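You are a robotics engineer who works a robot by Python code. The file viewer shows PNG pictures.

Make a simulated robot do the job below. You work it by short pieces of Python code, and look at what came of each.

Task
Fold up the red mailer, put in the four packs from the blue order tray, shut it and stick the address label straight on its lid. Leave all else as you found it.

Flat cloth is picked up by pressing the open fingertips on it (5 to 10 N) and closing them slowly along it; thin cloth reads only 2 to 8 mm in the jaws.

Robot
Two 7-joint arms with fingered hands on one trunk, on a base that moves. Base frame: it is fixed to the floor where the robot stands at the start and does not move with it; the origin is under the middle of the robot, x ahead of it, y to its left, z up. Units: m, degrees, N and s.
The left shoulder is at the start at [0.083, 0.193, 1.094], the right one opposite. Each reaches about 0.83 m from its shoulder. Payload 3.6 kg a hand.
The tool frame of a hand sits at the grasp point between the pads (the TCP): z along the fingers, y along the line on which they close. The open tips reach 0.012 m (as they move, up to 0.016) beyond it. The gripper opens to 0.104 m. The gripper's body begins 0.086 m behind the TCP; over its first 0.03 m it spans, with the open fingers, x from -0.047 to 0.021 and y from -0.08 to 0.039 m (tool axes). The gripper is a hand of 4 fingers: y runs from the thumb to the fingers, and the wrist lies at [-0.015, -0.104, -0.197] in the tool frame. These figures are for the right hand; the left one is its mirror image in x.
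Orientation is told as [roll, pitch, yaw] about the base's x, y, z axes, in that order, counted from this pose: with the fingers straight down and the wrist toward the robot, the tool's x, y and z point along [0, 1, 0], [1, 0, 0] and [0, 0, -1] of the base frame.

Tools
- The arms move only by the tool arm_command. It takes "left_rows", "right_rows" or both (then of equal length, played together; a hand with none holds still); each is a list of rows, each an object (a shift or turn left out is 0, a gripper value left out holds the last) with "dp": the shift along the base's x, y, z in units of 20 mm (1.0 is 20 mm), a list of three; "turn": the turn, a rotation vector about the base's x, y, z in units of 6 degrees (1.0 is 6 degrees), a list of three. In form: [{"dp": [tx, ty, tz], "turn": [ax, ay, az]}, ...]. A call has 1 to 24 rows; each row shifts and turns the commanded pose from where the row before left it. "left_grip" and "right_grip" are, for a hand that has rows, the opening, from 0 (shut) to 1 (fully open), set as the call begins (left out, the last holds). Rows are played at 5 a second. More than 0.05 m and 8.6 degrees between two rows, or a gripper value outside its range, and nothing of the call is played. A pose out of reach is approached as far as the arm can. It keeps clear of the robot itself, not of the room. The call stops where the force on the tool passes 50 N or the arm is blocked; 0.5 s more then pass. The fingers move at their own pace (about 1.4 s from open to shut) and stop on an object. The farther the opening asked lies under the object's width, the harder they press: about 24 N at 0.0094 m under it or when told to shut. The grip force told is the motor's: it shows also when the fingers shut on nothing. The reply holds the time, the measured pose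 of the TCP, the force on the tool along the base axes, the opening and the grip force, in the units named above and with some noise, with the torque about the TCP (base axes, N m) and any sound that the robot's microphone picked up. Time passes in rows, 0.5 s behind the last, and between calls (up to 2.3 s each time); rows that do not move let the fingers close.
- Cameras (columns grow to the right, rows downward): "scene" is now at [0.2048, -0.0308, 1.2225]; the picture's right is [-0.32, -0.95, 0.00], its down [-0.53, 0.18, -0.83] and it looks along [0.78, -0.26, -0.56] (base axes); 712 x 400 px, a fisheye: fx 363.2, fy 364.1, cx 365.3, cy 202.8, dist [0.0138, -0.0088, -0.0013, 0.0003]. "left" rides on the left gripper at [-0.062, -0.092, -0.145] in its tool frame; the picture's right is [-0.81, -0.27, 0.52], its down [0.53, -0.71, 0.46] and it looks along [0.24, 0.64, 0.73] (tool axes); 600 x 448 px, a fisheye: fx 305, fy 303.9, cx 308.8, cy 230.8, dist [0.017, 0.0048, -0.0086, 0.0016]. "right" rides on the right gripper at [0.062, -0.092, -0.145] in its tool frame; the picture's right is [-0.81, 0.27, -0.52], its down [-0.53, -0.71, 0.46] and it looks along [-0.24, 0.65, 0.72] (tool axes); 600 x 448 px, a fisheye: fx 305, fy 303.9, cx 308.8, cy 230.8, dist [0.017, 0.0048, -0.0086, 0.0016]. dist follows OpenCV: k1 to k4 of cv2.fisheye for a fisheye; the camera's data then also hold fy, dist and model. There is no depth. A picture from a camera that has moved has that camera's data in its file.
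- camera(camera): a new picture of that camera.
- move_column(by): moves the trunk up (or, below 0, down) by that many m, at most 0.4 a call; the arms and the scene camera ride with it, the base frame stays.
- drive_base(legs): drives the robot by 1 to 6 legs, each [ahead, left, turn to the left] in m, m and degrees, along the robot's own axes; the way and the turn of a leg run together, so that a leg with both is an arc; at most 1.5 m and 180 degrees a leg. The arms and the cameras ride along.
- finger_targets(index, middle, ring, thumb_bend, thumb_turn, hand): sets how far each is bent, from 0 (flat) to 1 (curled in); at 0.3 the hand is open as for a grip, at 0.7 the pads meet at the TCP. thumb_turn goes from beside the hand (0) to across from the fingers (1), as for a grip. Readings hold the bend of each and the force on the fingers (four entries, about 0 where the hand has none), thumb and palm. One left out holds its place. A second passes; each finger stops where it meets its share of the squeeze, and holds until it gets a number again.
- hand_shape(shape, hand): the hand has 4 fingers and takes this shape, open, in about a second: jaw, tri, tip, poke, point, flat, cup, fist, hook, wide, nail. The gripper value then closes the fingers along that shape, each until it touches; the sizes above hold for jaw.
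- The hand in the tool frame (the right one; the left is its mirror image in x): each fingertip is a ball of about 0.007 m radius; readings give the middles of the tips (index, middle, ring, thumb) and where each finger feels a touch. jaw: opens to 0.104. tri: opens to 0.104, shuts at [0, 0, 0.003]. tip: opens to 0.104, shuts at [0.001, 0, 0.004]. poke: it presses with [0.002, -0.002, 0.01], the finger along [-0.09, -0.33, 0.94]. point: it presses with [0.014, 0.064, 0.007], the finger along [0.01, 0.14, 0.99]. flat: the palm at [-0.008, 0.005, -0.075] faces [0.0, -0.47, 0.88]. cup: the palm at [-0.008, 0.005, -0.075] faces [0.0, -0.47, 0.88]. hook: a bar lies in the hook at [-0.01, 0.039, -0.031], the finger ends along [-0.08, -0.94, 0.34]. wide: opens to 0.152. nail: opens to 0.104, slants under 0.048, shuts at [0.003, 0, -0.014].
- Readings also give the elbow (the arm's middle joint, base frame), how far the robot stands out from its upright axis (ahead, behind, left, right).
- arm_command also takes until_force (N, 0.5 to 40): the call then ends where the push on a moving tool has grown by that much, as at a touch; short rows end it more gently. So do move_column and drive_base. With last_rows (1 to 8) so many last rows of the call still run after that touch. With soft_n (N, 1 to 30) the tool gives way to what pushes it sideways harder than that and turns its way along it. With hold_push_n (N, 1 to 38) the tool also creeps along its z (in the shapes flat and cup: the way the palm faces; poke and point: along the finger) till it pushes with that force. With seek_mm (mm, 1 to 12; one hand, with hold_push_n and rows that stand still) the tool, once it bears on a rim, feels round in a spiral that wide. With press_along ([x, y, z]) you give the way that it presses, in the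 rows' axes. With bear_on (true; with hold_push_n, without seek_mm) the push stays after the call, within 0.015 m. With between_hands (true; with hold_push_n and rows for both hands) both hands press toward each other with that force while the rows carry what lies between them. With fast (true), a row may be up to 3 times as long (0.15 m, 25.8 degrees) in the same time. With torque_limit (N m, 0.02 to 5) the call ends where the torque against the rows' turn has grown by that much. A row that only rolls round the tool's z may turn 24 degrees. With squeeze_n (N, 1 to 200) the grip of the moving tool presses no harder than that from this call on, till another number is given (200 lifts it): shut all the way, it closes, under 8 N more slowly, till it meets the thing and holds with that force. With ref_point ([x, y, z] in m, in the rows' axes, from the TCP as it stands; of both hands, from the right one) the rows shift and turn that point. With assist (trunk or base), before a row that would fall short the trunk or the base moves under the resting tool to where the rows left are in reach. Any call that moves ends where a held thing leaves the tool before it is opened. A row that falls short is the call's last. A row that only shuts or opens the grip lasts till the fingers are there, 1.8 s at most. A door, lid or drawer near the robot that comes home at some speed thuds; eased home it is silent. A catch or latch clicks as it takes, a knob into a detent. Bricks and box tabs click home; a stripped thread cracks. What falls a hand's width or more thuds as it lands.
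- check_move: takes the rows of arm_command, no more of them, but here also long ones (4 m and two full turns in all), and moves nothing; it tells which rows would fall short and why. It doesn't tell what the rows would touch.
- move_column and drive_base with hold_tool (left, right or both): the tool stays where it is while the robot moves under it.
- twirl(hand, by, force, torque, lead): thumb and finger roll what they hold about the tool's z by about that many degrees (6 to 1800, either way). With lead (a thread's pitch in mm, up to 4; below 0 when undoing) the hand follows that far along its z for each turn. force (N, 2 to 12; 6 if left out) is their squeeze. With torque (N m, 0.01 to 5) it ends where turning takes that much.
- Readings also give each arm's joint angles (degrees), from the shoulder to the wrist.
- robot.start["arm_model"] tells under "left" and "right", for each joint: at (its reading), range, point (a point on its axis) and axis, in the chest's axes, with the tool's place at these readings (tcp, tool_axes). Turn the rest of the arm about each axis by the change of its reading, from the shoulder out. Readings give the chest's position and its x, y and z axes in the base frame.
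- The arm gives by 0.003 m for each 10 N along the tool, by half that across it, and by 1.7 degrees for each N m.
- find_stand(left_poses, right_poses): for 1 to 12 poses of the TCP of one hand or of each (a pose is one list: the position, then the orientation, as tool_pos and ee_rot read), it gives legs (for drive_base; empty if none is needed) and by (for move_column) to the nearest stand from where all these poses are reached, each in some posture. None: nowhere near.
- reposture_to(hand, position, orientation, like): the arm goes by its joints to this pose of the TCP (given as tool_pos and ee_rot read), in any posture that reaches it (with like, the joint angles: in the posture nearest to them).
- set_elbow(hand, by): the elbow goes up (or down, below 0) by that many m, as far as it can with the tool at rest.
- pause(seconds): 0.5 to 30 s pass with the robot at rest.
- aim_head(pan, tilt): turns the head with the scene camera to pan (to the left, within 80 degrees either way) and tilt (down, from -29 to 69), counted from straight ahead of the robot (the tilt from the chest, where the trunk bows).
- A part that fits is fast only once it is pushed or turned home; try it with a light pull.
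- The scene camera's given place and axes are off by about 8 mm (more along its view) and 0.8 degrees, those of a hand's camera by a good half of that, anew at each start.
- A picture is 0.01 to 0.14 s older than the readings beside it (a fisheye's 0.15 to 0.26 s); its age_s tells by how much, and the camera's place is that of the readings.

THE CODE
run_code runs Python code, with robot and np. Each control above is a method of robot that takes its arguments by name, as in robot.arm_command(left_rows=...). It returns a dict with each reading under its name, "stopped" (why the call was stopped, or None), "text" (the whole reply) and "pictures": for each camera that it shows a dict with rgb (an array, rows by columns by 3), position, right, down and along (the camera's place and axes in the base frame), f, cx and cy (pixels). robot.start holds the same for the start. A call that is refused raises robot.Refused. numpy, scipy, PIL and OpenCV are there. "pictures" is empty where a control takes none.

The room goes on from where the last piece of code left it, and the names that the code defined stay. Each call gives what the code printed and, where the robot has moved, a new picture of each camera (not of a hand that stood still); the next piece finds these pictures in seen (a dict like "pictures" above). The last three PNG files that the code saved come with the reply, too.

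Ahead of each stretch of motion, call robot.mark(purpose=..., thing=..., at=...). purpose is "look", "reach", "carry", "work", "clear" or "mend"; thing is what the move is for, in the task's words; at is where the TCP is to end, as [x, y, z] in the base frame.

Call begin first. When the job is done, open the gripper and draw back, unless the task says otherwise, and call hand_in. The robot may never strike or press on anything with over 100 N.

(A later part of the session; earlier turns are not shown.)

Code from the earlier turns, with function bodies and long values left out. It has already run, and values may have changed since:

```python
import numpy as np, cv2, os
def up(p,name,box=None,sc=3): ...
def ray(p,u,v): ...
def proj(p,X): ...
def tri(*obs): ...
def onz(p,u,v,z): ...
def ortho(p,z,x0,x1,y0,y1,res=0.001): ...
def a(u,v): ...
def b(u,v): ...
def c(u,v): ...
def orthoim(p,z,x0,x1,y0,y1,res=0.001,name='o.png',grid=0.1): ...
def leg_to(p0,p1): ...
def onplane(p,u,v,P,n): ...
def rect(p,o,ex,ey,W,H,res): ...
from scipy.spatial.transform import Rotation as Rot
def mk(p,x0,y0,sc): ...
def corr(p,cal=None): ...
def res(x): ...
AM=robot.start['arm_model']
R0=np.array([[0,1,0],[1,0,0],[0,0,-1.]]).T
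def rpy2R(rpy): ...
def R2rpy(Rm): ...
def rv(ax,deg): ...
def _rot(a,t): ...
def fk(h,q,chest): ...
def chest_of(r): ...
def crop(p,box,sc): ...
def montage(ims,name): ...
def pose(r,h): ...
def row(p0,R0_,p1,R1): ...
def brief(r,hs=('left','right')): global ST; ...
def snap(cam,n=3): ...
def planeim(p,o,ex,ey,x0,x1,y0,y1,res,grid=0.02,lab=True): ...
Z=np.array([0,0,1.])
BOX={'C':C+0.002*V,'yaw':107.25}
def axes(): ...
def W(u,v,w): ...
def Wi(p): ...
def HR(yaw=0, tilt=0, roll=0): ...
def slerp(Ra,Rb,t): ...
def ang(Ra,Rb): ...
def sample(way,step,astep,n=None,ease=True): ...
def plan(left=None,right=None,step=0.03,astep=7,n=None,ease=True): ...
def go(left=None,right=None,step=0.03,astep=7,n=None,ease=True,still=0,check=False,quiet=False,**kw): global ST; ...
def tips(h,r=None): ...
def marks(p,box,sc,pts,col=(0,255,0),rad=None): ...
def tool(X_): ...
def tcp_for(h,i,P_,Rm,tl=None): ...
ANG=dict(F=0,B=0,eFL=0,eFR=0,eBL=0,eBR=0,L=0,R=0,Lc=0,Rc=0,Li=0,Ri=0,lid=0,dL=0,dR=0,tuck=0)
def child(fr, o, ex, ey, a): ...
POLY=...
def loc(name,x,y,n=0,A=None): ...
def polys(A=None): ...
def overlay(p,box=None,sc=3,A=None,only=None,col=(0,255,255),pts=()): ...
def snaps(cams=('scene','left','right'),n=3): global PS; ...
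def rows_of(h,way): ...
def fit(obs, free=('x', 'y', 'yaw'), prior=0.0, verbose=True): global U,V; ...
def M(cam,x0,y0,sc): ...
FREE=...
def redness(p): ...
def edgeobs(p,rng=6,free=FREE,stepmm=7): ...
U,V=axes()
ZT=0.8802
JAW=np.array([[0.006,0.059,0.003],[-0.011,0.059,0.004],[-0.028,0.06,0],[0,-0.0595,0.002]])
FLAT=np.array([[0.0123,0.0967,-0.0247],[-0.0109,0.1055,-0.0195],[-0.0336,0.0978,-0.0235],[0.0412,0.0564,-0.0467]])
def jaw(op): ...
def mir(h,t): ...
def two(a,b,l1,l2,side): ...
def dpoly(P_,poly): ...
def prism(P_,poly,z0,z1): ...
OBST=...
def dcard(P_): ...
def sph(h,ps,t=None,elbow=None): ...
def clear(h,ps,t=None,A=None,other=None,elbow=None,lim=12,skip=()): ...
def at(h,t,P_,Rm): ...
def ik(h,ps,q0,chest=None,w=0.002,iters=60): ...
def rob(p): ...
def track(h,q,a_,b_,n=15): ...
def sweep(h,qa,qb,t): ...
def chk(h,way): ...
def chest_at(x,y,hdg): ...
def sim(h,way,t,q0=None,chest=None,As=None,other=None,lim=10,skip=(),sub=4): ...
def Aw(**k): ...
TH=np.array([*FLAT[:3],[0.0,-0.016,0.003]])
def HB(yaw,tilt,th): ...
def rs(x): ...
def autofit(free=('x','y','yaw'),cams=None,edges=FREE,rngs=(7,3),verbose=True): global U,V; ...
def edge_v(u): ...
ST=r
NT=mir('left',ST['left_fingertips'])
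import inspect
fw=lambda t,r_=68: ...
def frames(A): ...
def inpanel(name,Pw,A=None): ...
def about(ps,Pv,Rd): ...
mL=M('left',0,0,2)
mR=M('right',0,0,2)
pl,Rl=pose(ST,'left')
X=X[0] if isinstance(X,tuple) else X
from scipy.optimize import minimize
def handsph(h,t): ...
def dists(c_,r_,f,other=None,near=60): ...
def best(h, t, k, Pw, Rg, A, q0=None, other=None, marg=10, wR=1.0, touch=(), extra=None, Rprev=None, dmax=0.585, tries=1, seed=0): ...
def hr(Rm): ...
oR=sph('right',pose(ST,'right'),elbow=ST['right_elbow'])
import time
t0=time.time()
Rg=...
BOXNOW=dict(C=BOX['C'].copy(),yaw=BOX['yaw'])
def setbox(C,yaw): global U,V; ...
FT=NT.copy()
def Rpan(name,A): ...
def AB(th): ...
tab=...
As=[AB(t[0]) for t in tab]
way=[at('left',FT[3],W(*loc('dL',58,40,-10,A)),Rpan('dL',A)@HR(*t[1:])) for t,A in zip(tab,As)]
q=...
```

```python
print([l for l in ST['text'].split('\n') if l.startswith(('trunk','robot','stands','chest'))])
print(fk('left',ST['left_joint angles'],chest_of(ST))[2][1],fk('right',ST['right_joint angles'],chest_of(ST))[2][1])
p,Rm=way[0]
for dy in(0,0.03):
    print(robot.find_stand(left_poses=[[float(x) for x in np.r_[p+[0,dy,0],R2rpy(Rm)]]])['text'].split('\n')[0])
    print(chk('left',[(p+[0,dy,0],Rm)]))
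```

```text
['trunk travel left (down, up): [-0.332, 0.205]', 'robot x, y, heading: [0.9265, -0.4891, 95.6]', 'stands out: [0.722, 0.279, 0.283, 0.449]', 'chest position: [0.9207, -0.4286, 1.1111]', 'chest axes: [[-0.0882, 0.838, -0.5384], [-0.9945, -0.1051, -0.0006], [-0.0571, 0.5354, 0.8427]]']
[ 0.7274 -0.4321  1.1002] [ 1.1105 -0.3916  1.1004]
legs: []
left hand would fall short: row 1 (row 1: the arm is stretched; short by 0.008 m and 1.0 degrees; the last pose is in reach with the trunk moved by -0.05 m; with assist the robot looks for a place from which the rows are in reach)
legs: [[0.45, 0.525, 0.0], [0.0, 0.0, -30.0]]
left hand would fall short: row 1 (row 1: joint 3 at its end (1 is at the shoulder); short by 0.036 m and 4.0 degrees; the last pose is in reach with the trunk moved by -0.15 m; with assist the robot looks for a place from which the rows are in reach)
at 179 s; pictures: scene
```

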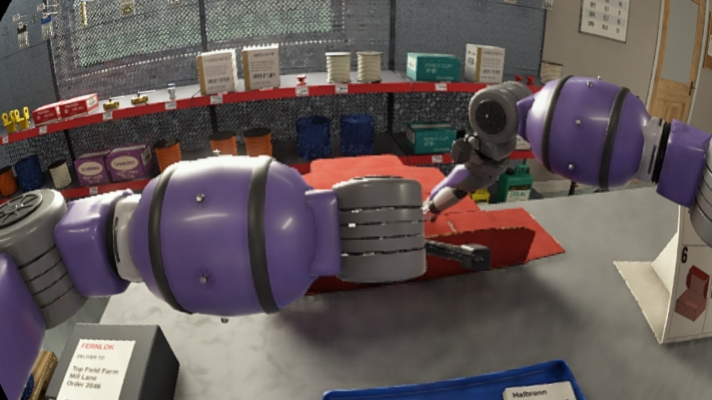

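```python
setbox(BOXNOW['C'],BOXNOW['yaw']);e0=edge_v(-155);print(e0)
PULL=173-e0;CN=BOXNOW['C']-V*PULL/1000;setbox(CN,BOXNOW['yaw']);print(CN)
for th in(112,118,124):
  for (u,v) in((50,45),(70,40),(70,25),(85,35)):
    A=AB(th);ps,q,J=best('right',FLAT,1,W(u,v,6),HR(30,-5),A,touch=('t0','t1','t2','f0','f1','f2'),marg=6,wR=.3,dmax=.53)
    print(th,u,v,hr(ps[1]),round(J),q.round(),clear('right',ps,FLAT,A=A,lim=8,skip=('table',),elbow=fk('right',q,chest_of(ST))[2][3]))
```

```text
106.45397529425341
[0.9937 0.107  0.8822]
112 50 45 [30 -6  1] 0 [-50. 117.  78. 105.  87. -53.  11.] {'t2-base': 3, 'f1-base': 6, 't1-base': -1, 't0-base': 5, 'th-F': 6}
112 70 40 [31 -7  0] 0 [-49. 115.  78. 104.  89. -55.   6.] {'t2-base': 4, 'f1-base': 6, 't1-base': -1, 't0-base': 5, 'th-F': 6}
112 70 25 [ 31 -11   2] 0 [-48. 116.  78. 104.  92. -60.   6.] {'t2-base': 4, 'f1-base': 6, 't1-base': -1, 't0-base': 6, 'th-F': 6}
112 85 35 [32 -7  2] 0 [-50. 113.  79. 102.  93. -55.   1.] {'t2-base': 3, 'f1-base': 6, 't1-base': -1, 't0-base': 6, 'th-F': 6, 'th-eFR': 6}
118 50 45 [23 -5 11] 1 [-52. 116.  80. 104.  94. -51.  16.] {'t2-base': -1, 'f1-base': 5, 'f2-base': 7, 't1-base': -1, 'th-F': 6}
118 70 40 [35 -5  1] 0 [-51. 114.  79. 102.  94. -53.  -3.] {'t2-base': 3, 'f1-base': 5, 't1-base': -1, 't0-base': 5, 'th-F': 7, 'th-eFR': 6}
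118 70 25 [36 -5 13] 1 [-56. 113.  84.  95. 110. -57. -14.] {'t2-base': -2, 'f1-base': 5, 'f2-base': 6, 't1-base': -1, 'th-eFR': 6}
118 85 35 [31 -8  2] 0 [-50. 113.  79. 102.  93. -56.   1.] {'t2-base': 3, 'f1-base': 6, 't1-base': -1, 't0-base': 6, 'th-F': 6, 'th-eFR': 6}
124 50 45 [ 6 -7 26] 173 [-55. 114.  80. 108.  93. -44.  38.] {'t2-base': -7, 'f1-base': 5, 'f2-base': 1, 't1-base': -1, 'palm-F': 3, 'th-F': 1, 'neck-F': 3, 'palm-eFR': 4, 'neck-eFR': 5, 'neck-dR': 7}
124 70 40 [ 4 -8 22] 44 [-52. 113.  79. 110.  89. -47.  41.] {'t2-base': -5, 'f1-base': 5, 'f2-base': 3, 't1-base': -1, 'palm-F': 5, 'th-F': 2, 'palm-eFR': 4, 'neck-dR': 8}
124 70 25 [ 11 -11  33] 36 [-59. 111.  85. 100. 115. -51.  14.] {'t2-base': -7, 'f1-base': 5, 'f2-base': -1, 't1-base': -1, 'th-F': 4, 'palm-eFR': 4, 'th-eFR': 5, 'neck-dR': 8}
124 85 35 [ 9 -9 28] 17 [-56. 110.  83. 103. 106. -48.  21.] {'t2-base': -7, 'f1-base': 5, 'f2-base': 1, 't1-base': -1, 'th-F': 5, 'palm-eFR': 5, 'th-eFR': 4, 'f2-R': 6}
at 179 s; pictures: none, as the robot has not moved
```

```python
for th in(124,131):
  for (u,v,yw) in((75,10,60),(85,0,70),(85,15,75),(75,20,50)):
    A=AB(th);ps,q,J=best('right',FLAT,1,W(u,v,6),HR(yw,0),A,touch=('t0','t1','t2','f0','f1','f2'),marg=6,wR=.3,dmax=.53)
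    print(th,u,v,hr(ps[1]),round(J),q.round(),clear('right',ps,FLAT,A=A,lim=8,skip=('table',),elbow=fk('right',q,chest_of(ST))[2][3]))
HOLD=at('right',FLAT[1],W(70,40,6),HR(33,-9));qh,e,elh=ik('right',HOLD,ST['right_joint angles']);oH=sph('right',HOLD,FLAT,elh)
tab=[(0,-30,22,0),(10,-32,27,0),(22,-36,32,0),(36,-45,38,0),(50,-55,42,0),(65,-68,48,0),(80,-80,55,0),(95,-90,60,0),(108,-95,65,0),(120,-100,70,0),(132,-105,75,0)]
As=[AB(t[0]) for t in tab];way=[];q=[110,10,-90,30,40,25,85]
for t,A in zip(tab,As):
    Rg=Rpan('dL',A)@HR(*t[1:]);ps,q,J=best('left',FT,3,W(*loc('dL',56,43,-10,A)),Rg,A,q,other=oH,touch=('t3',),marg=6,wR=.5,dmax=.585)
    way.append(ps);print(t[0],hr(Rpan('dL',A).T@ps[1]),hr(ps[1]),round(J))
sim('left',way,FT,q0=ik('left',way[0],[110,10,-90,30,40,25,85])[0],As=As,other=oH,lim=12);
```

```text
124 75 10 [ 78  -5 -26] 98 [-58. 111.  84.  94. 108. -47. -72.] {'f1-base': 5, 'f0-base': 2, 't3-base': 3, 't1-base': -1, 't0-base': -6, 'palm-eFR': 2, 'th-eFR': 5, 'neck-dR': 7, 'arm-card': 7}
124 85 0 [ 89 -12 -31] 74 [-56. 110.  83.  94. 107. -49. -81.] {'f1-base': 5, 'f0-base': 1, 't3-base': 3, 't1-base': -1, 't0-base': -7, 'palm-eFR': 3, 'th-eFR': 4, 't3-R': 3, 'palm-dR': 5, 'neck-dR': 7}
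124 85 15 [ 75  -6 -26] 31 [-56. 110.  82.  95. 105. -46. -67.] {'f1-base': 5, 'f0-base': 2, 't3-base': 5, 't1-base': -1, 't0-base': -6, 'palm-eFR': 4, 'th-eFR': 4}
124 75 20 [ 70  -2 -23] 82 [-58. 111.  83.  94. 107. -45. -64.] {'f1-base': 5, 'f0-base': 3, 't3-base': 5, 't1-base': -1, 't0-base': -5, 'palm-eFR': 1, 'th-eFR': 4, 'arm-card': 7}
131 75 10 [ 75  -1 -25] 692 [-60. 110.  85.  93. 113. -44. -74.] {'f1-base': 4, 'f0-base': 1, 'th-base': 8, 't3-base': 1, 't1-base': -1, 't0-base': -6, 'palm-eFR': -4, 'th-eFR': 0, 'palm-dR': -1, 'neck-dR': 1, 'arm-card': 0}
131 85 0 [ 86  -8 -33] 634 [-58. 109.  84.  94. 110. -45. -84.] {'f1-base': 5, 'f0-base': -1, 't3-base': -1, 't1-base': -1, 't0-base': -7, 'palm-eFR': -2, 'th-eFR': 0, 'th-R': 6, 't3-R': -2, 'palm-dR': -4, 'neck-dR': 4, 'arm-card': 2}
131 85 15 [ 71  -1 -24] 493 [-58. 109.  83.  94. 109. -44. -67.] {'f1-base': 4, 'f0-base': 2, 't3-base': 3, 't1-base': -1, 't0-base': -6, 'palm-eFR': -1, 'th-eFR': 0, 'palm-dR': -1, 'neck-dR': 3, 'arm-card': 3}
131 75 20 [ 69   2 -24] 560 [-60. 109.  84.  95. 111. -41. -68.] {'f1-base': 4, 'f0-base': 1, 'th-base': 7, 't3-base': 1, 't1-base': -1, 't0-base': -6, 'palm-eFR': -5, 'th-eFR': 0, 'palm-dR': 2, 'neck-dR': 2, 'arm-card': 2}
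0 [-35  38  13] [-35  38  13] 53
10 [-49  27   6] [-46  34  21] 1090
22 [-49  44  -9] [-43  60  23] 2
36 [-71  35 -21] [-65  42  30] 76
50 [-64  44  -5] [-41  76  53] 1
65 [-72  52  -7] [-36  94  67] 0
80 [-80  55   0] [ 31 164  79] 0
95 [-90  60   0] [  90 -132   71] 0
108 [-97  66   0] [ 102 -115   58] 0
120 [-105   72  -13] [ 113 -104   60] 1
132 [-90 105  24] [ 95 -85  10] 8
0 [ 112   12 -100   37   22    3   58] err 0 d 0.588 [ 0.66 -0.13  1.04] {'cam-L': 11, 'th-dL': 3, 't3-dL': 0, 'th-table': 2}
1 [ 122   10 -121   36   22   14   67] err 0 d 0.590 [ 0.67 -0.12  1.08] {'t2-lid': 9, 'f1-lid': 12, 'f0-lid': 10, 't1-lid': 2, 't0-lid': 1, 't2-dL': 9, 'th-dL': 0, 't3-dL': 0, 't1-dL': 7}
2 [104  20 -77  46  21  23  29] err 0 d 0.576 [ 0.62 -0.15  1.01] {'cam-Li': 12, 'th-dL': 6, 't3-dL': 0, 'arm-disp': -7}
3 [ 123   19 -106   43   11   34   55] err 0 d 0.580 [ 0.62 -0.14  1.1 ] {'t2-lid': 1, 'f1-lid': 11, 'f2-lid': 10, 't1-lid': 2, 't0-lid': 7, 't2-dL': 12, 'th-dL': 2, 't3-dL': 0}
4 [102  29 -72  63  13  29   5] err 0 d 0.541 [ 0.57 -0.18  1.01] {'cam-Li': 12, 'th-dL': 6, 't3-dL': 0, 'arm-disp': -7}
5 [103  31 -74  63   6  44  -2] err 0 d 0.542 [ 0.56 -0.18  1.01] {'th-dL': 7, 't3-dL': 0, 'arm-disp': -3}
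6 [101  36 -73  72  -1  45 -16] err 0 d 0.519 [ 0.54 -0.2   1.01] {'th-dL': 8, 't3-dL': 0, 'arm-disp': -9}
7 [104  41 -77  81 -10  44 -22] err 0 d 0.493 [ 0.52 -0.21  1.03] {'th-dL': 8, 't3-dL': 0, 'arm-disp': 4}
8 [106  45 -80  89 -19  42 -27] err 0 d 0.471 [ 0.5  -0.22  1.04] {'th-dL': 9, 't3-dL': 0, 'arm-disp': 11}
9 [110  49 -85  96 -23  38 -20] err 0 d 0.444 [ 0.49 -0.23  1.05] {'f1-F': 8, 'f2-F': 6, 'f1-eFL': 6, 'f2-eFL': 7, 'palm-eFL': 10, 'f0-eFL': 12, 'th-dL': 9, 't3-dL': 0}
10 [121  45 -92  93 -52  54 -44] err 0 d 0.457 [ 0.5  -0.21  1.09] {'t2-eFL': 12, 'f2-eFL': 6, 't2-L': 11, 'f1-L': 9, 'f2-L': 10, 'f0-L': 6, 't1-L': 9, 't0-L': 6, 'th-dL': 10, 't3-dL': 0, 'f1-table': 11, 'f2-table': 12, 'f0-table': 8, 't1-table': 11, 't0-table': 8}
at 179 s; pictures: none, as the robot has not moved
```

```python
NT[3]=[0.0015,-0.0212,-0.0152];FT[3]=NT[3]
tab=[(0,-35,24,0,53,51),(8,-36,28,0,54,48),(20,-40,34,0,57,43),(35,-47,40,0,60,40),(50,-56,44,0,62,38),(65,-68,49,0,62,38),(80,-80,55,0,62,38),(95,-90,62,0,62,38),(108,-95,70,0,62,38),(120,-100,80,0,62,38),(132,-100,90,0,62,38)]
As=[AB(t[0]) for t in tab];way=[];q=[118,10,-100,30,40,25,85]
for t,A in zip(tab,As):
    Rg=Rpan('dL',A)@HR(*t[1:4]);ps,q,J=best('left',NT,3,W(*loc('dL',t[4],t[5],-10,A)),Rg,A,[122,20,-105]+list(q[3:]),other=oH if t[0]<=120 else None,touch=('t3',),marg=6,wR=2,dmax=.588)
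    way.append(ps);print(t[0],hr(Rpan('dL',A).T@ps[1]),hr(ps[1]),round(J))
sim('left',way,NT,q0=ik('left',way[0],[118,10,-100,30,40,25,85])[0],As=As,other=oH,lim=12);
setbox(BOXNOW['C'],BOXNOW['yaw'])
wr_=[at('right',FLAT[1],W(50,40,40),HR(16,-21)),at('right',FLAT[1],W(15,-25,66),HR(5,-24)),at('right',FLAT[1],W(0,-55,55),HR(0,-26)),at('right',FLAT[1],W(0,-72,55),HR(0,-26))]
sim('right',wr_,FLAT,lim=12);print(chk('right',wr_+[(wr_[-1][0]-V*.07,wr_[-1][1]),HOLD]))
```

```text
0 [-33  26  15] [-33  26  15] 35
8 [-43  25   5] [-42  31  17] 112
20 [-48  42  -5] [-42  58  24] 4
35 [-59  47  -9] [-48  67  38] 6
50 [-69  53  -4] [-49  79  57] 6
65 [-72  54  -2] [-26 105  70] 1
80 [-80  56   0] [ 32 166  78] 0
95 [-90  62   0] [  90 -130   71] 0
108 [-95  69   0] [ 100 -115   58] 0
120 [-94 126   4] [ 96 -62  43] 43
132 [-111  118  -13] [116 -59  49] 21
0 [ 127    1 -146   35   34    3   91] err 0 d 0.590 [ 0.7  -0.12  1.1 ] {'th-dL': 3, 't3-dL': 0, 'th-table': 2}
1 [ 125    8 -128   37   26   10   76] err 0 d 0.588 [ 0.67 -0.12  1.09] {'th-dL': 2, 't3-dL': 0}
2 [104  19 -75  46  15  18  32] err 0 d 0.575 [ 0.62 -0.15  1.01] {'cam-Li': 12, 'th-dL': 5, 't3-dL': 0, 'arm-disp': -7}
3 [104  21 -74  47  10  34  24] err 0 d 0.574 [ 0.61 -0.15  1.01] {'cam-Li': 12, 'th-dL': 5, 't3-dL': 0, 'arm-disp': -2}
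4 [105  23 -73  48   4  48  12] err 0 d 0.572 [ 0.6  -0.16  1.02] {'th-dL': 5, 't3-dL': 0, 'arm-disp': 5}
5 [101  29 -69  60   1  47  -3] err 0 d 0.548 [ 0.57 -0.18  1.  ] {'cam-Li': 12, 'th-dL': 6, 't3-dL': 0, 'arm-disp': -7}
6 [100  34 -69  71  -6  46 -14] err 0 d 0.521 [ 0.55 -0.19  1.01] {'th-dL': 6, 't3-dL': 0, 'arm-disp': -9}
7 [104  40 -74  80 -15  46 -18] err 0 d 0.497 [ 0.52 -0.21  1.02] {'th-dL': 7, 't3-dL': 0, 'arm-disp': 6}
8 [105  44 -76  87 -22  46 -24] err 0 d 0.477 [ 0.51 -0.22  1.03] {'f1-F': 10, 't1-F': 6, 'th-dL': 9, 't3-dL': 0}
9 [126  18 -91  45 -41 107 -36] err 0 d 0.577 [ 0.63 -0.14  1.12] {'t2-eFL': 9, 'f1-eFL': 6, 'f2-eFL': 12, 't1-eFL': 6, 'th-dL': 10, 't3-dL': 0}
10 [123  32 -91  71 -37  85 -14] err 0 d 0.522 [ 0.56 -0.17  1.1 ] {'f1-eFL': 5, 'f0-eFL': 6, 'f2-dL': 10, 'palm-dL': 9, 'th-dL': 11, 't3-dL': 0}
0 [-43 139  78  80  96 -75  20] err 0 d 0.498 [ 1.27 -0.13  1.16] {}
1 [-36 139  78  96  97 -81  46] err 0 d 0.444 [ 1.27 -0.14  1.19] {}
2 [-36 140  77 102  97 -82  58] err 0 d 0.422 [ 1.26 -0.13  1.19] {'f1-F': 10}
3 [-35 138  77 107  97 -82  60] err 0 d 0.406 [ 1.27 -0.14  1.19] {'t2-F': 1, 'f1-F': -3, 'f2-F': -3, 'f0-F': -2, 't1-F': 6, 't0-F': 1}
every row is in reach
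at 179 s; pictures: scene
```

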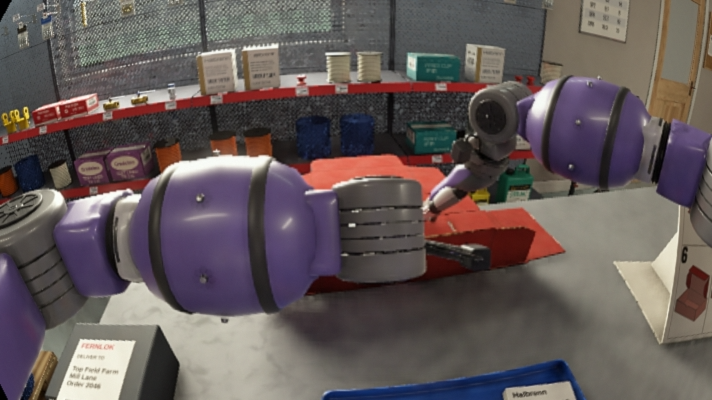

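```python
setbox(CN,BOXNOW['yaw']);PRE=at('left',NT[3],W(-193,212,45),HR(-38,28,12))
qpre,e,el=ik('left',PRE,[122,12,-112,42,30,15,85]);print(qpre.round(),e,el.round(3))
setbox(BOXNOW['C'],BOXNOW['yaw'])
def simq(h,qa,qb,t,n=8,other=None,lim=25,A=None):
    ch=chest_of(ST)
    for s in np.linspace(0,1,n+1):
        p,Rm,pts,_=fk(h,np.array(qa)*(1-s)+np.array(qb)*s,ch);print(round(s,2),Wi(p).round(),hr(Rm),pts[3].round(2),clear(h,(p,Rm),t,A=A,elbow=pts[3],other=other,lim=lim))
pl,Rl=pose(ST,'left');UP=(pl+Z*.075-U*.04+V*.01,HR(-20,22))
qu=sim('left',[UP],NT,lim=25)
simq('left',qu,qpre,NT,other=sph('right',pose(ST,'right'),elbow=ST['right_elbow']))
```

```text
[ 133.   11. -139.   44.   23.    9.   93.] 6.90852181009425e-05 [ 0.655 -0.129  1.136]
0 [127  23 -85 111  40 -77  75] err 0 d 0.391 [ 0.6  -0.15  1.13] {}
0.0 [-67. -77. 130.] [-20  22   0] [ 0.6  -0.15  1.13] {}
0.12 [-57. -38. 105.] [-20  23  -2] [ 0.61 -0.14  1.13] {'th-F': 17}
0.25 [-56.   1.  81.] [-21  24  -3] [ 0.62 -0.14  1.13] {'th-F': 25}
0.38 [-63.  39.  61.] [-23  26  -2] [ 0.62 -0.14  1.13] {}
0.5 [-77.  74.  44.] [-25  28  -1] [ 0.63 -0.14  1.13] {}
0.62 [-98. 105.  34.] [-27  29   1] [ 0.64 -0.13  1.13] {'th-base': 21, 'cam-F': 16, 'cam-eFL': 19, 'th-L': 22, 'th-table': 23}
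0.75 [-123.  131.   30.] [-30  30   4] [ 0.64 -0.13  1.13] {'cam-eFL': 25, 'th-eBL': 17, 't3-eBL': 25, 'th-L': 18, 'th-table': 19}
0.88 [-150.  152.   33.] [-34  30   8] [ 0.65 -0.13  1.13] {'th-eBL': 20, 'th-table': 23}
1.0 [-179.  167.   42.] [-38  28  12] [ 0.66 -0.13  1.14] {}
at 179 s; pictures: none, as the robot has not moved
```

```python
setbox(CN,BOXNOW['yaw']);PRE=at('left',NT[3],W(-193,212,62),HR(-38,28,12));setbox(BOXNOW['C'],BOXNOW['yaw'])
UP=(pl+Z*.10-U*.045+V*.02,HR(-21,23))
robot.mark(purpose='reach',thing='mailer back wall (left dust flap)',at=[float(x) for x in PRE[0]])
r=go(left=[(pl+Z*.04-U*.01-V*.003,Rl),UP],step=0.035)
qpre,e,el=ik('left',PRE,[124,14,-112,45,30,15,85]);print(qpre.round(),el)
def repo(h,ps,like=None):
    kw=dict(like=[float(x) for x in like]) if like is not None else {}
    r=robot.reposture_to(hand=h,position=[float(x) for x in ps[0]],orientation=[float(x) for x in R2rpy(ps[1])],**kw);brief(r,[h]);return r
r=repo('left',PRE,qpre)
print(Wi(tips('left')).round(1))
snaps(n=2)
overlay(PS['scene'],sc=2).save('a.png');overlay(PS['left'],sc=2).save('b.png')
```

```text
t 180.4 stopped None
left [0.922, 0.0964, 1.0359] [0.1, -23.1, 78.1] F [-0.2, 0.0, 0.2] T [-0.01, 0.03, -0.03] w 0.1037 0.0 fingers ff [0.0, 0.0, 0.0, 0.0, 0.1, 0.0]
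   q [127.4, 23.9, -82.3, 108.9, 41.6, -75.2, 71.7] elbow [0.5959, -0.1441, 1.1336]
  >> right_touch: [-, [-0.0108, 0.1081, -0.0161], -, -]
  >> left joints allow a turn about the tool's z of: [170.0, -130.0]
  >> stops so far: 1
[ 135.   11. -140.   46.   24.    9.   95.] [ 0.6542 -0.1298  1.1517]
t 182.8 stopped None
left [0.7822, 0.3099, 0.9427] [13.5, -27.4, 54.6] F [0.0, -0.5, -0.3] T [0.0, -0.02, -0.04] w 0.1037 0.0 fingers ff [0.0, 0.0, 0.0, 0.0, 0.0, 0.1]
   q [136.5, 10.0, -142.5, 45.4, 28.7, 10.2, 92.0] elbow [0.6564, -0.126, 1.1511]
  >> right_touch: [-, [-0.0093, 0.1078, -0.0156], -, -]
  >> stops so far: 1
[[-112.1  208.2  124.2]
 [-123.3  231.3  127.5]
 [-146.7  236.2  132.7]
 [-192.   145.1   63.8]]
at 183 s; pictures: scene, right, left, a.png, b.png
```

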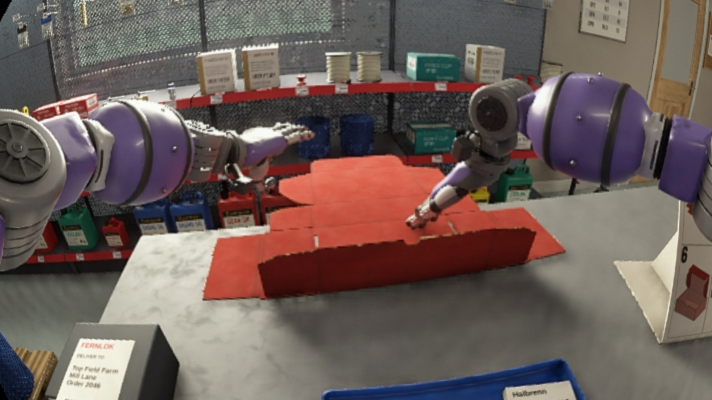

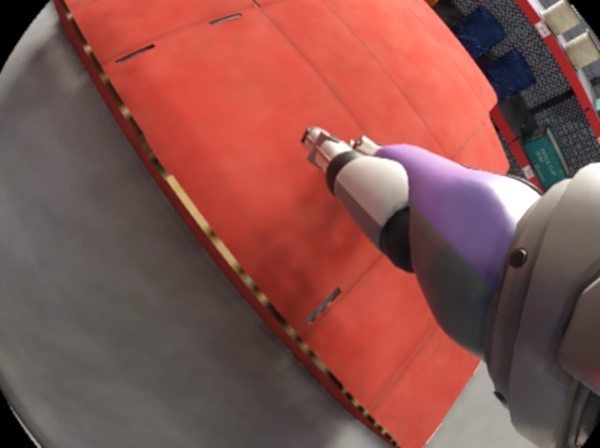

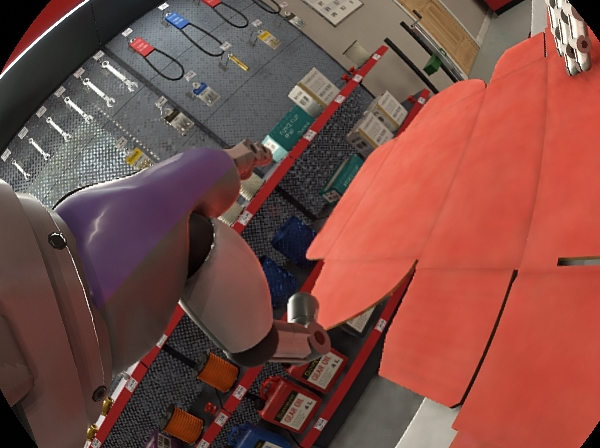

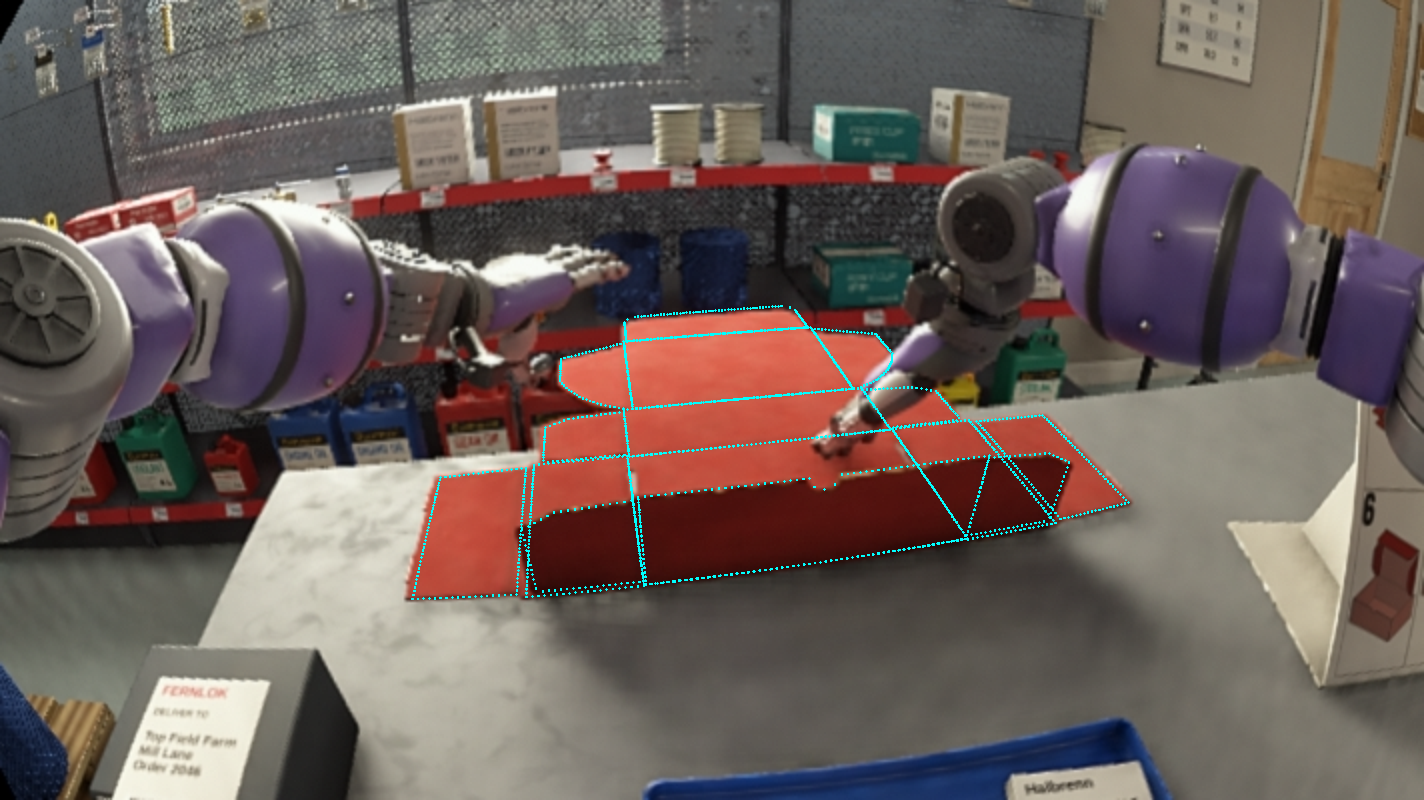

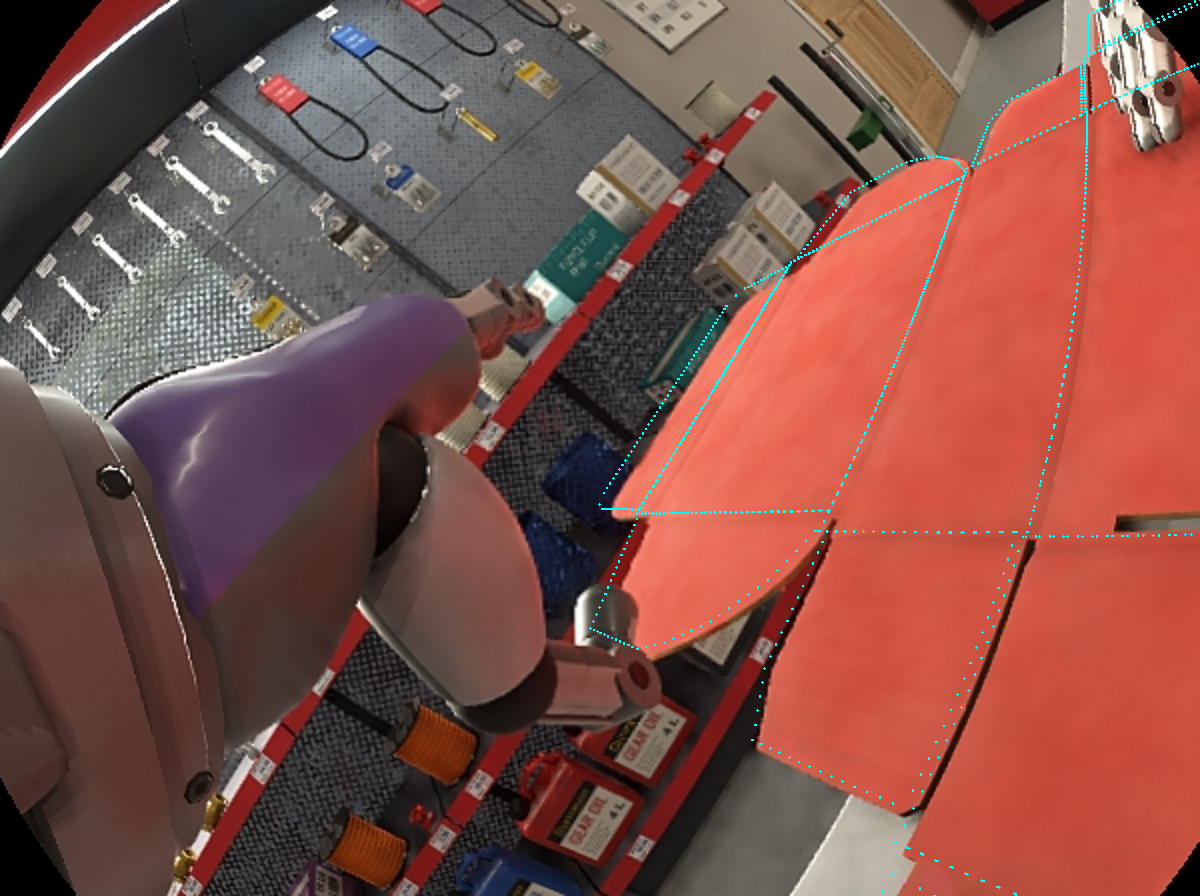

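```python
mL=M('left',0,0,2)
for uv in((850,797),(806,892),(1064,30)):
    P_=onz(*mL(*uv),ZT);b=Wi(P_);print(P_.round(4),b.round(1),round(edge_v(b[0]),1))
for uv in((1030,542),(833,522),(760,745),(905,853),(920,808),(1117,515)):
    print(uv,Wi(onz(*mL(*uv),0.8822)).round(1))
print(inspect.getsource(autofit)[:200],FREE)
```

```text
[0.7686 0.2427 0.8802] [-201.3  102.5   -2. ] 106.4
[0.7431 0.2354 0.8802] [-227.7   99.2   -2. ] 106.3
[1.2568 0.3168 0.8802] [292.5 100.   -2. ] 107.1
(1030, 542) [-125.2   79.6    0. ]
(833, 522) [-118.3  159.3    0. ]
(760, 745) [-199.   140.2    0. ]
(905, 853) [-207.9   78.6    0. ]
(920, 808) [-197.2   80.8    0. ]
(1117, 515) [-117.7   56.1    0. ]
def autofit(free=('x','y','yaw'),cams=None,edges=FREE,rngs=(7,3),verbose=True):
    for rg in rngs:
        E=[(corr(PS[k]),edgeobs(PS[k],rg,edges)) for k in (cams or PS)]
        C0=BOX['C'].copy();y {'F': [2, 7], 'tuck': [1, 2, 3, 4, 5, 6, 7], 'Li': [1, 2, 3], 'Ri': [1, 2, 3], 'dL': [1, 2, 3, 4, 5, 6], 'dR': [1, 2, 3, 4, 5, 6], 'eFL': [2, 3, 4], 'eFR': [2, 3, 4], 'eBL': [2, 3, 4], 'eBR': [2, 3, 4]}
at 183 s; pictures: none, as the robot has not moved
```

```python
pR,RR=pose(ST,'right');Rh=HR(0,-26)
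w1=[(pR+Z*.02,RR),at('right',FLAT[1],W(42,22,48),HR(14,-22)),at('right',FLAT[1],W(12,-28,64),HR(4,-25)),at('right',FLAT[1],W(0,-52,57),Rh),at('right',FLAT[1],W(0,-64,55),Rh)]
w2=[at('right',FLAT[1],W(0,-139,55),Rh)]
robot.mark(purpose='reach',thing='mailer front wall',at=[float(x) for x in w1[-1][0]])
r=go(right=w1,step=0.025)
print(Wi(tips('right')).round(1))
robot.mark(purpose='carry',thing='mailer',at=[float(x) for x in w2[-1][0]])
r=go(right=w2,step=0.012)
print(Wi(tips('right')).round(1))
snaps(n=2);setbox(CN,BOXNOW['yaw'])
overlay(PS['scene'],sc=2).save('a.png');overlay(PS['left'],sc=2).save('b.png')
```

```text
t 185.1 stopped None
right [1.0042, -0.0012, 0.9509] [0.3, 31.0, 99.0] F [0.7, -0.3, -0.3] T [0.01, -0.07, -0.05] w 0.0961 0.1 flat ff [0.1, 0.1, 0.0, 0.0, 0.3, 0.1]
   q [-34.4, 139.1, 73.8, 102.8, 101.7, -82.1, 56.6] elbow [1.2684, -0.1325, 1.1903]
  >> right joints allow a turn about the tool's z of: [30.0, -100.0]
  >> stops so far: 1
[[ -18.4  -79.3   40.8]
 [   4.3  -74.    31.7]
 [  26.2  -78.5   39.6]
 [ -47.5 -102.6   79.9]]
t 187.0 stopped None
right [1.0097, -0.0691, 0.9686] [0.3, 26.3, 99.3] F [0.4, 0.9, -0.7] T [0.03, -0.01, 0.0] w 0.0961 0.0 flat ff [0.3, 0.1, 0.1, 0.0, 0.0, 0.0]
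   q [-29.6, 131.7, 75.5, 122.4, 99.1, -82.0, 69.1] elbow [1.3013, -0.1618, 1.2009]
  >> right_touch: [[0.0127, 0.0811, -0.0303], -, -, -]
  >> right joints allow a turn about the tool's z of: [40.0, -140.0]
  >> stops so far: 1
[[ -24.  -145.4   66.2]
 [  -1.3 -139.2   57.8]
 [  20.6 -144.2   65.3]
 [ -51.7 -171.2  103.8]]
at 187 s; pictures: scene, right, a.png, b.png
```

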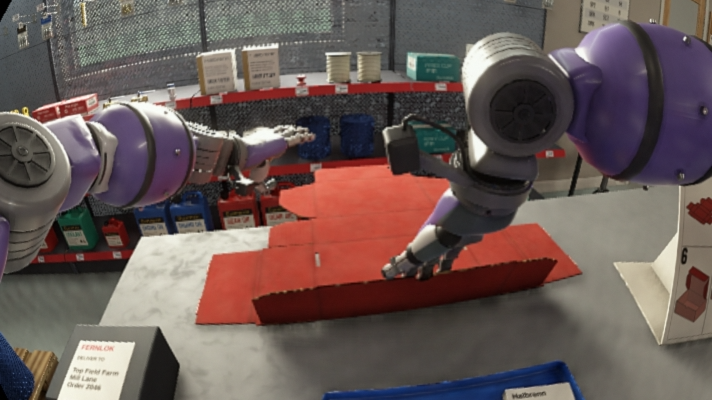

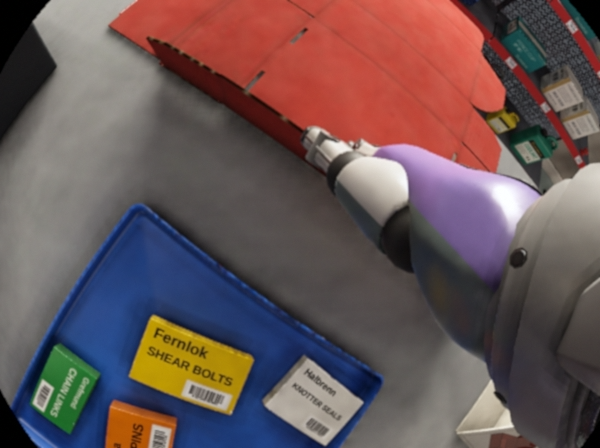

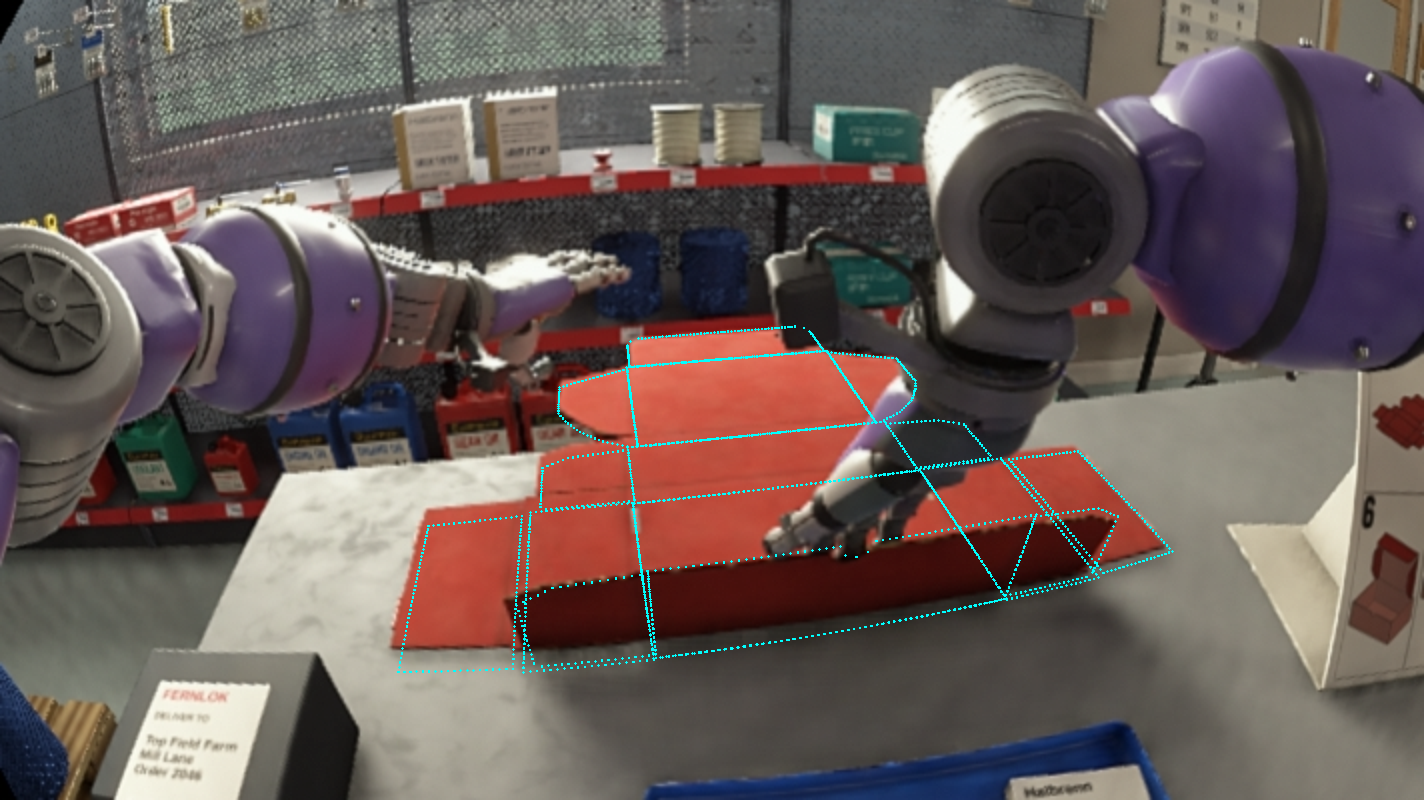

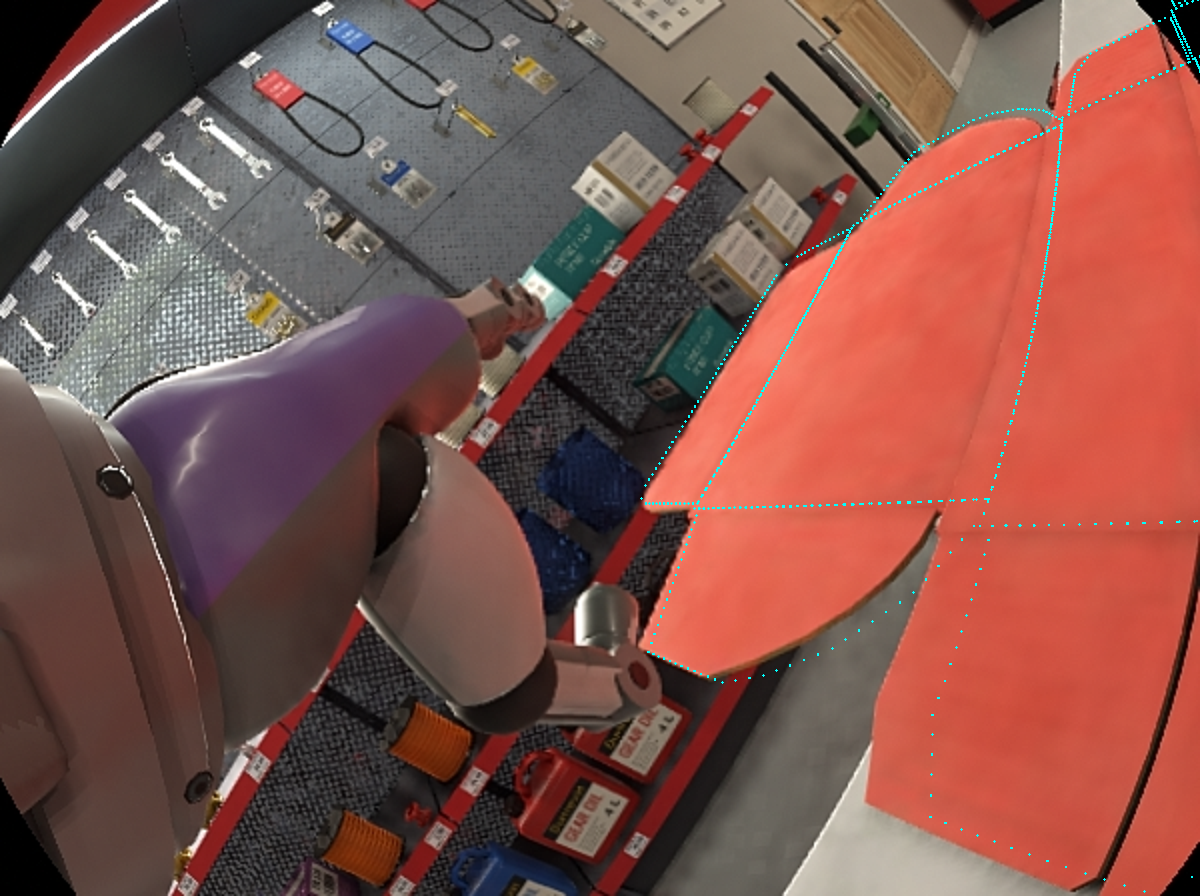

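```python
mL=M('left',0,0,2);mS=M('scene',0,0,2)
obs=[(mL(938,512),'lid',-113,1),(mL(868,802),'eBL',63,76.5),(mL(875,712),'eBL',75,54),(mL(1108,884),'eBL',3.5,74),(mL(1050,122),'lid',113,1),(mL(1158,28),'eBR',3.5,74),
(mS(391,647),'Li',-76,77.5),(mS(425,509),'Li',76,77.5),(mS(1165,548),'Ri',-76,77.5),(mS(1075,447),'Ri',76,77.5),(mS(504,600),'eFL',63,76.5),(mS(1117,519),'eFR',63,76.5)]
fit(obs,('x','y','yaw','F'))
print([round(edge_v(u)) for u in(-200,-150,0,150)])
for uv in((872,738),(783,893),(1062,60),(1066,5)):
    P_=onz(*mL(*uv),ZT);b=Wi(P_);print(P_.round(4),b.round(1),round(edge_v(b[0]),1))
for uv in((938,512),(868,802),(875,712),(1108,884),(893,570),(803,635),(712,674),(646,650)):
    print(uv,Wi(onz(*mL(*uv),0.8822)).round(1))
overlay(PS['scene'],sc=2).save('a.png');overlay(PS['left'],sc=2).save('b.png');overlay(PS['right'],sc=2).save('c.png')
```

```text
{'C': array([0.9861, 0.1185, 0.8822]), 'yaw': np.float64(97.67948298138559)} {'F': np.float64(76.5)} res [ 1.7 -2.8  1.   0.6  1.4 -1.7 -4.2  0.7 -3.   6.   0.7 -2.1  0.4  1.8  0.9  1.4 -1.8  0.  -2.2  0.4  0.1  0.  -3.6  1.1]
[156, 157, 161, 164]
[0.7837 0.2479 0.8802] [-183.3  155.3   -2. ] 156.5
[0.739  0.241  0.8802] [-228.5  154.5   -2. ] 155.5
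[1.1825 0.3066 0.8802] [219.8 160.2  -2. ] 165.8
[1.3084 0.3229 0.8802] [346.7 159.5  -2. ] 168.7
(938, 512) [-115.  166.    0.]
(868, 802) [-198.4  145.2    0. ]
(875, 712) [-177.1  156.9    0. ]
(1108, 884) [-195.3   83.5    0. ]
(893, 570) [-135.6  173.7    0. ]
(803, 635) [-161.6  196.7    0. ]
(712, 674) [-183.9  228.4    0. ]
(646, 650) [-186.1  276.8    0. ]
at 187 s; pictures: a.png, b.png, c.png
```

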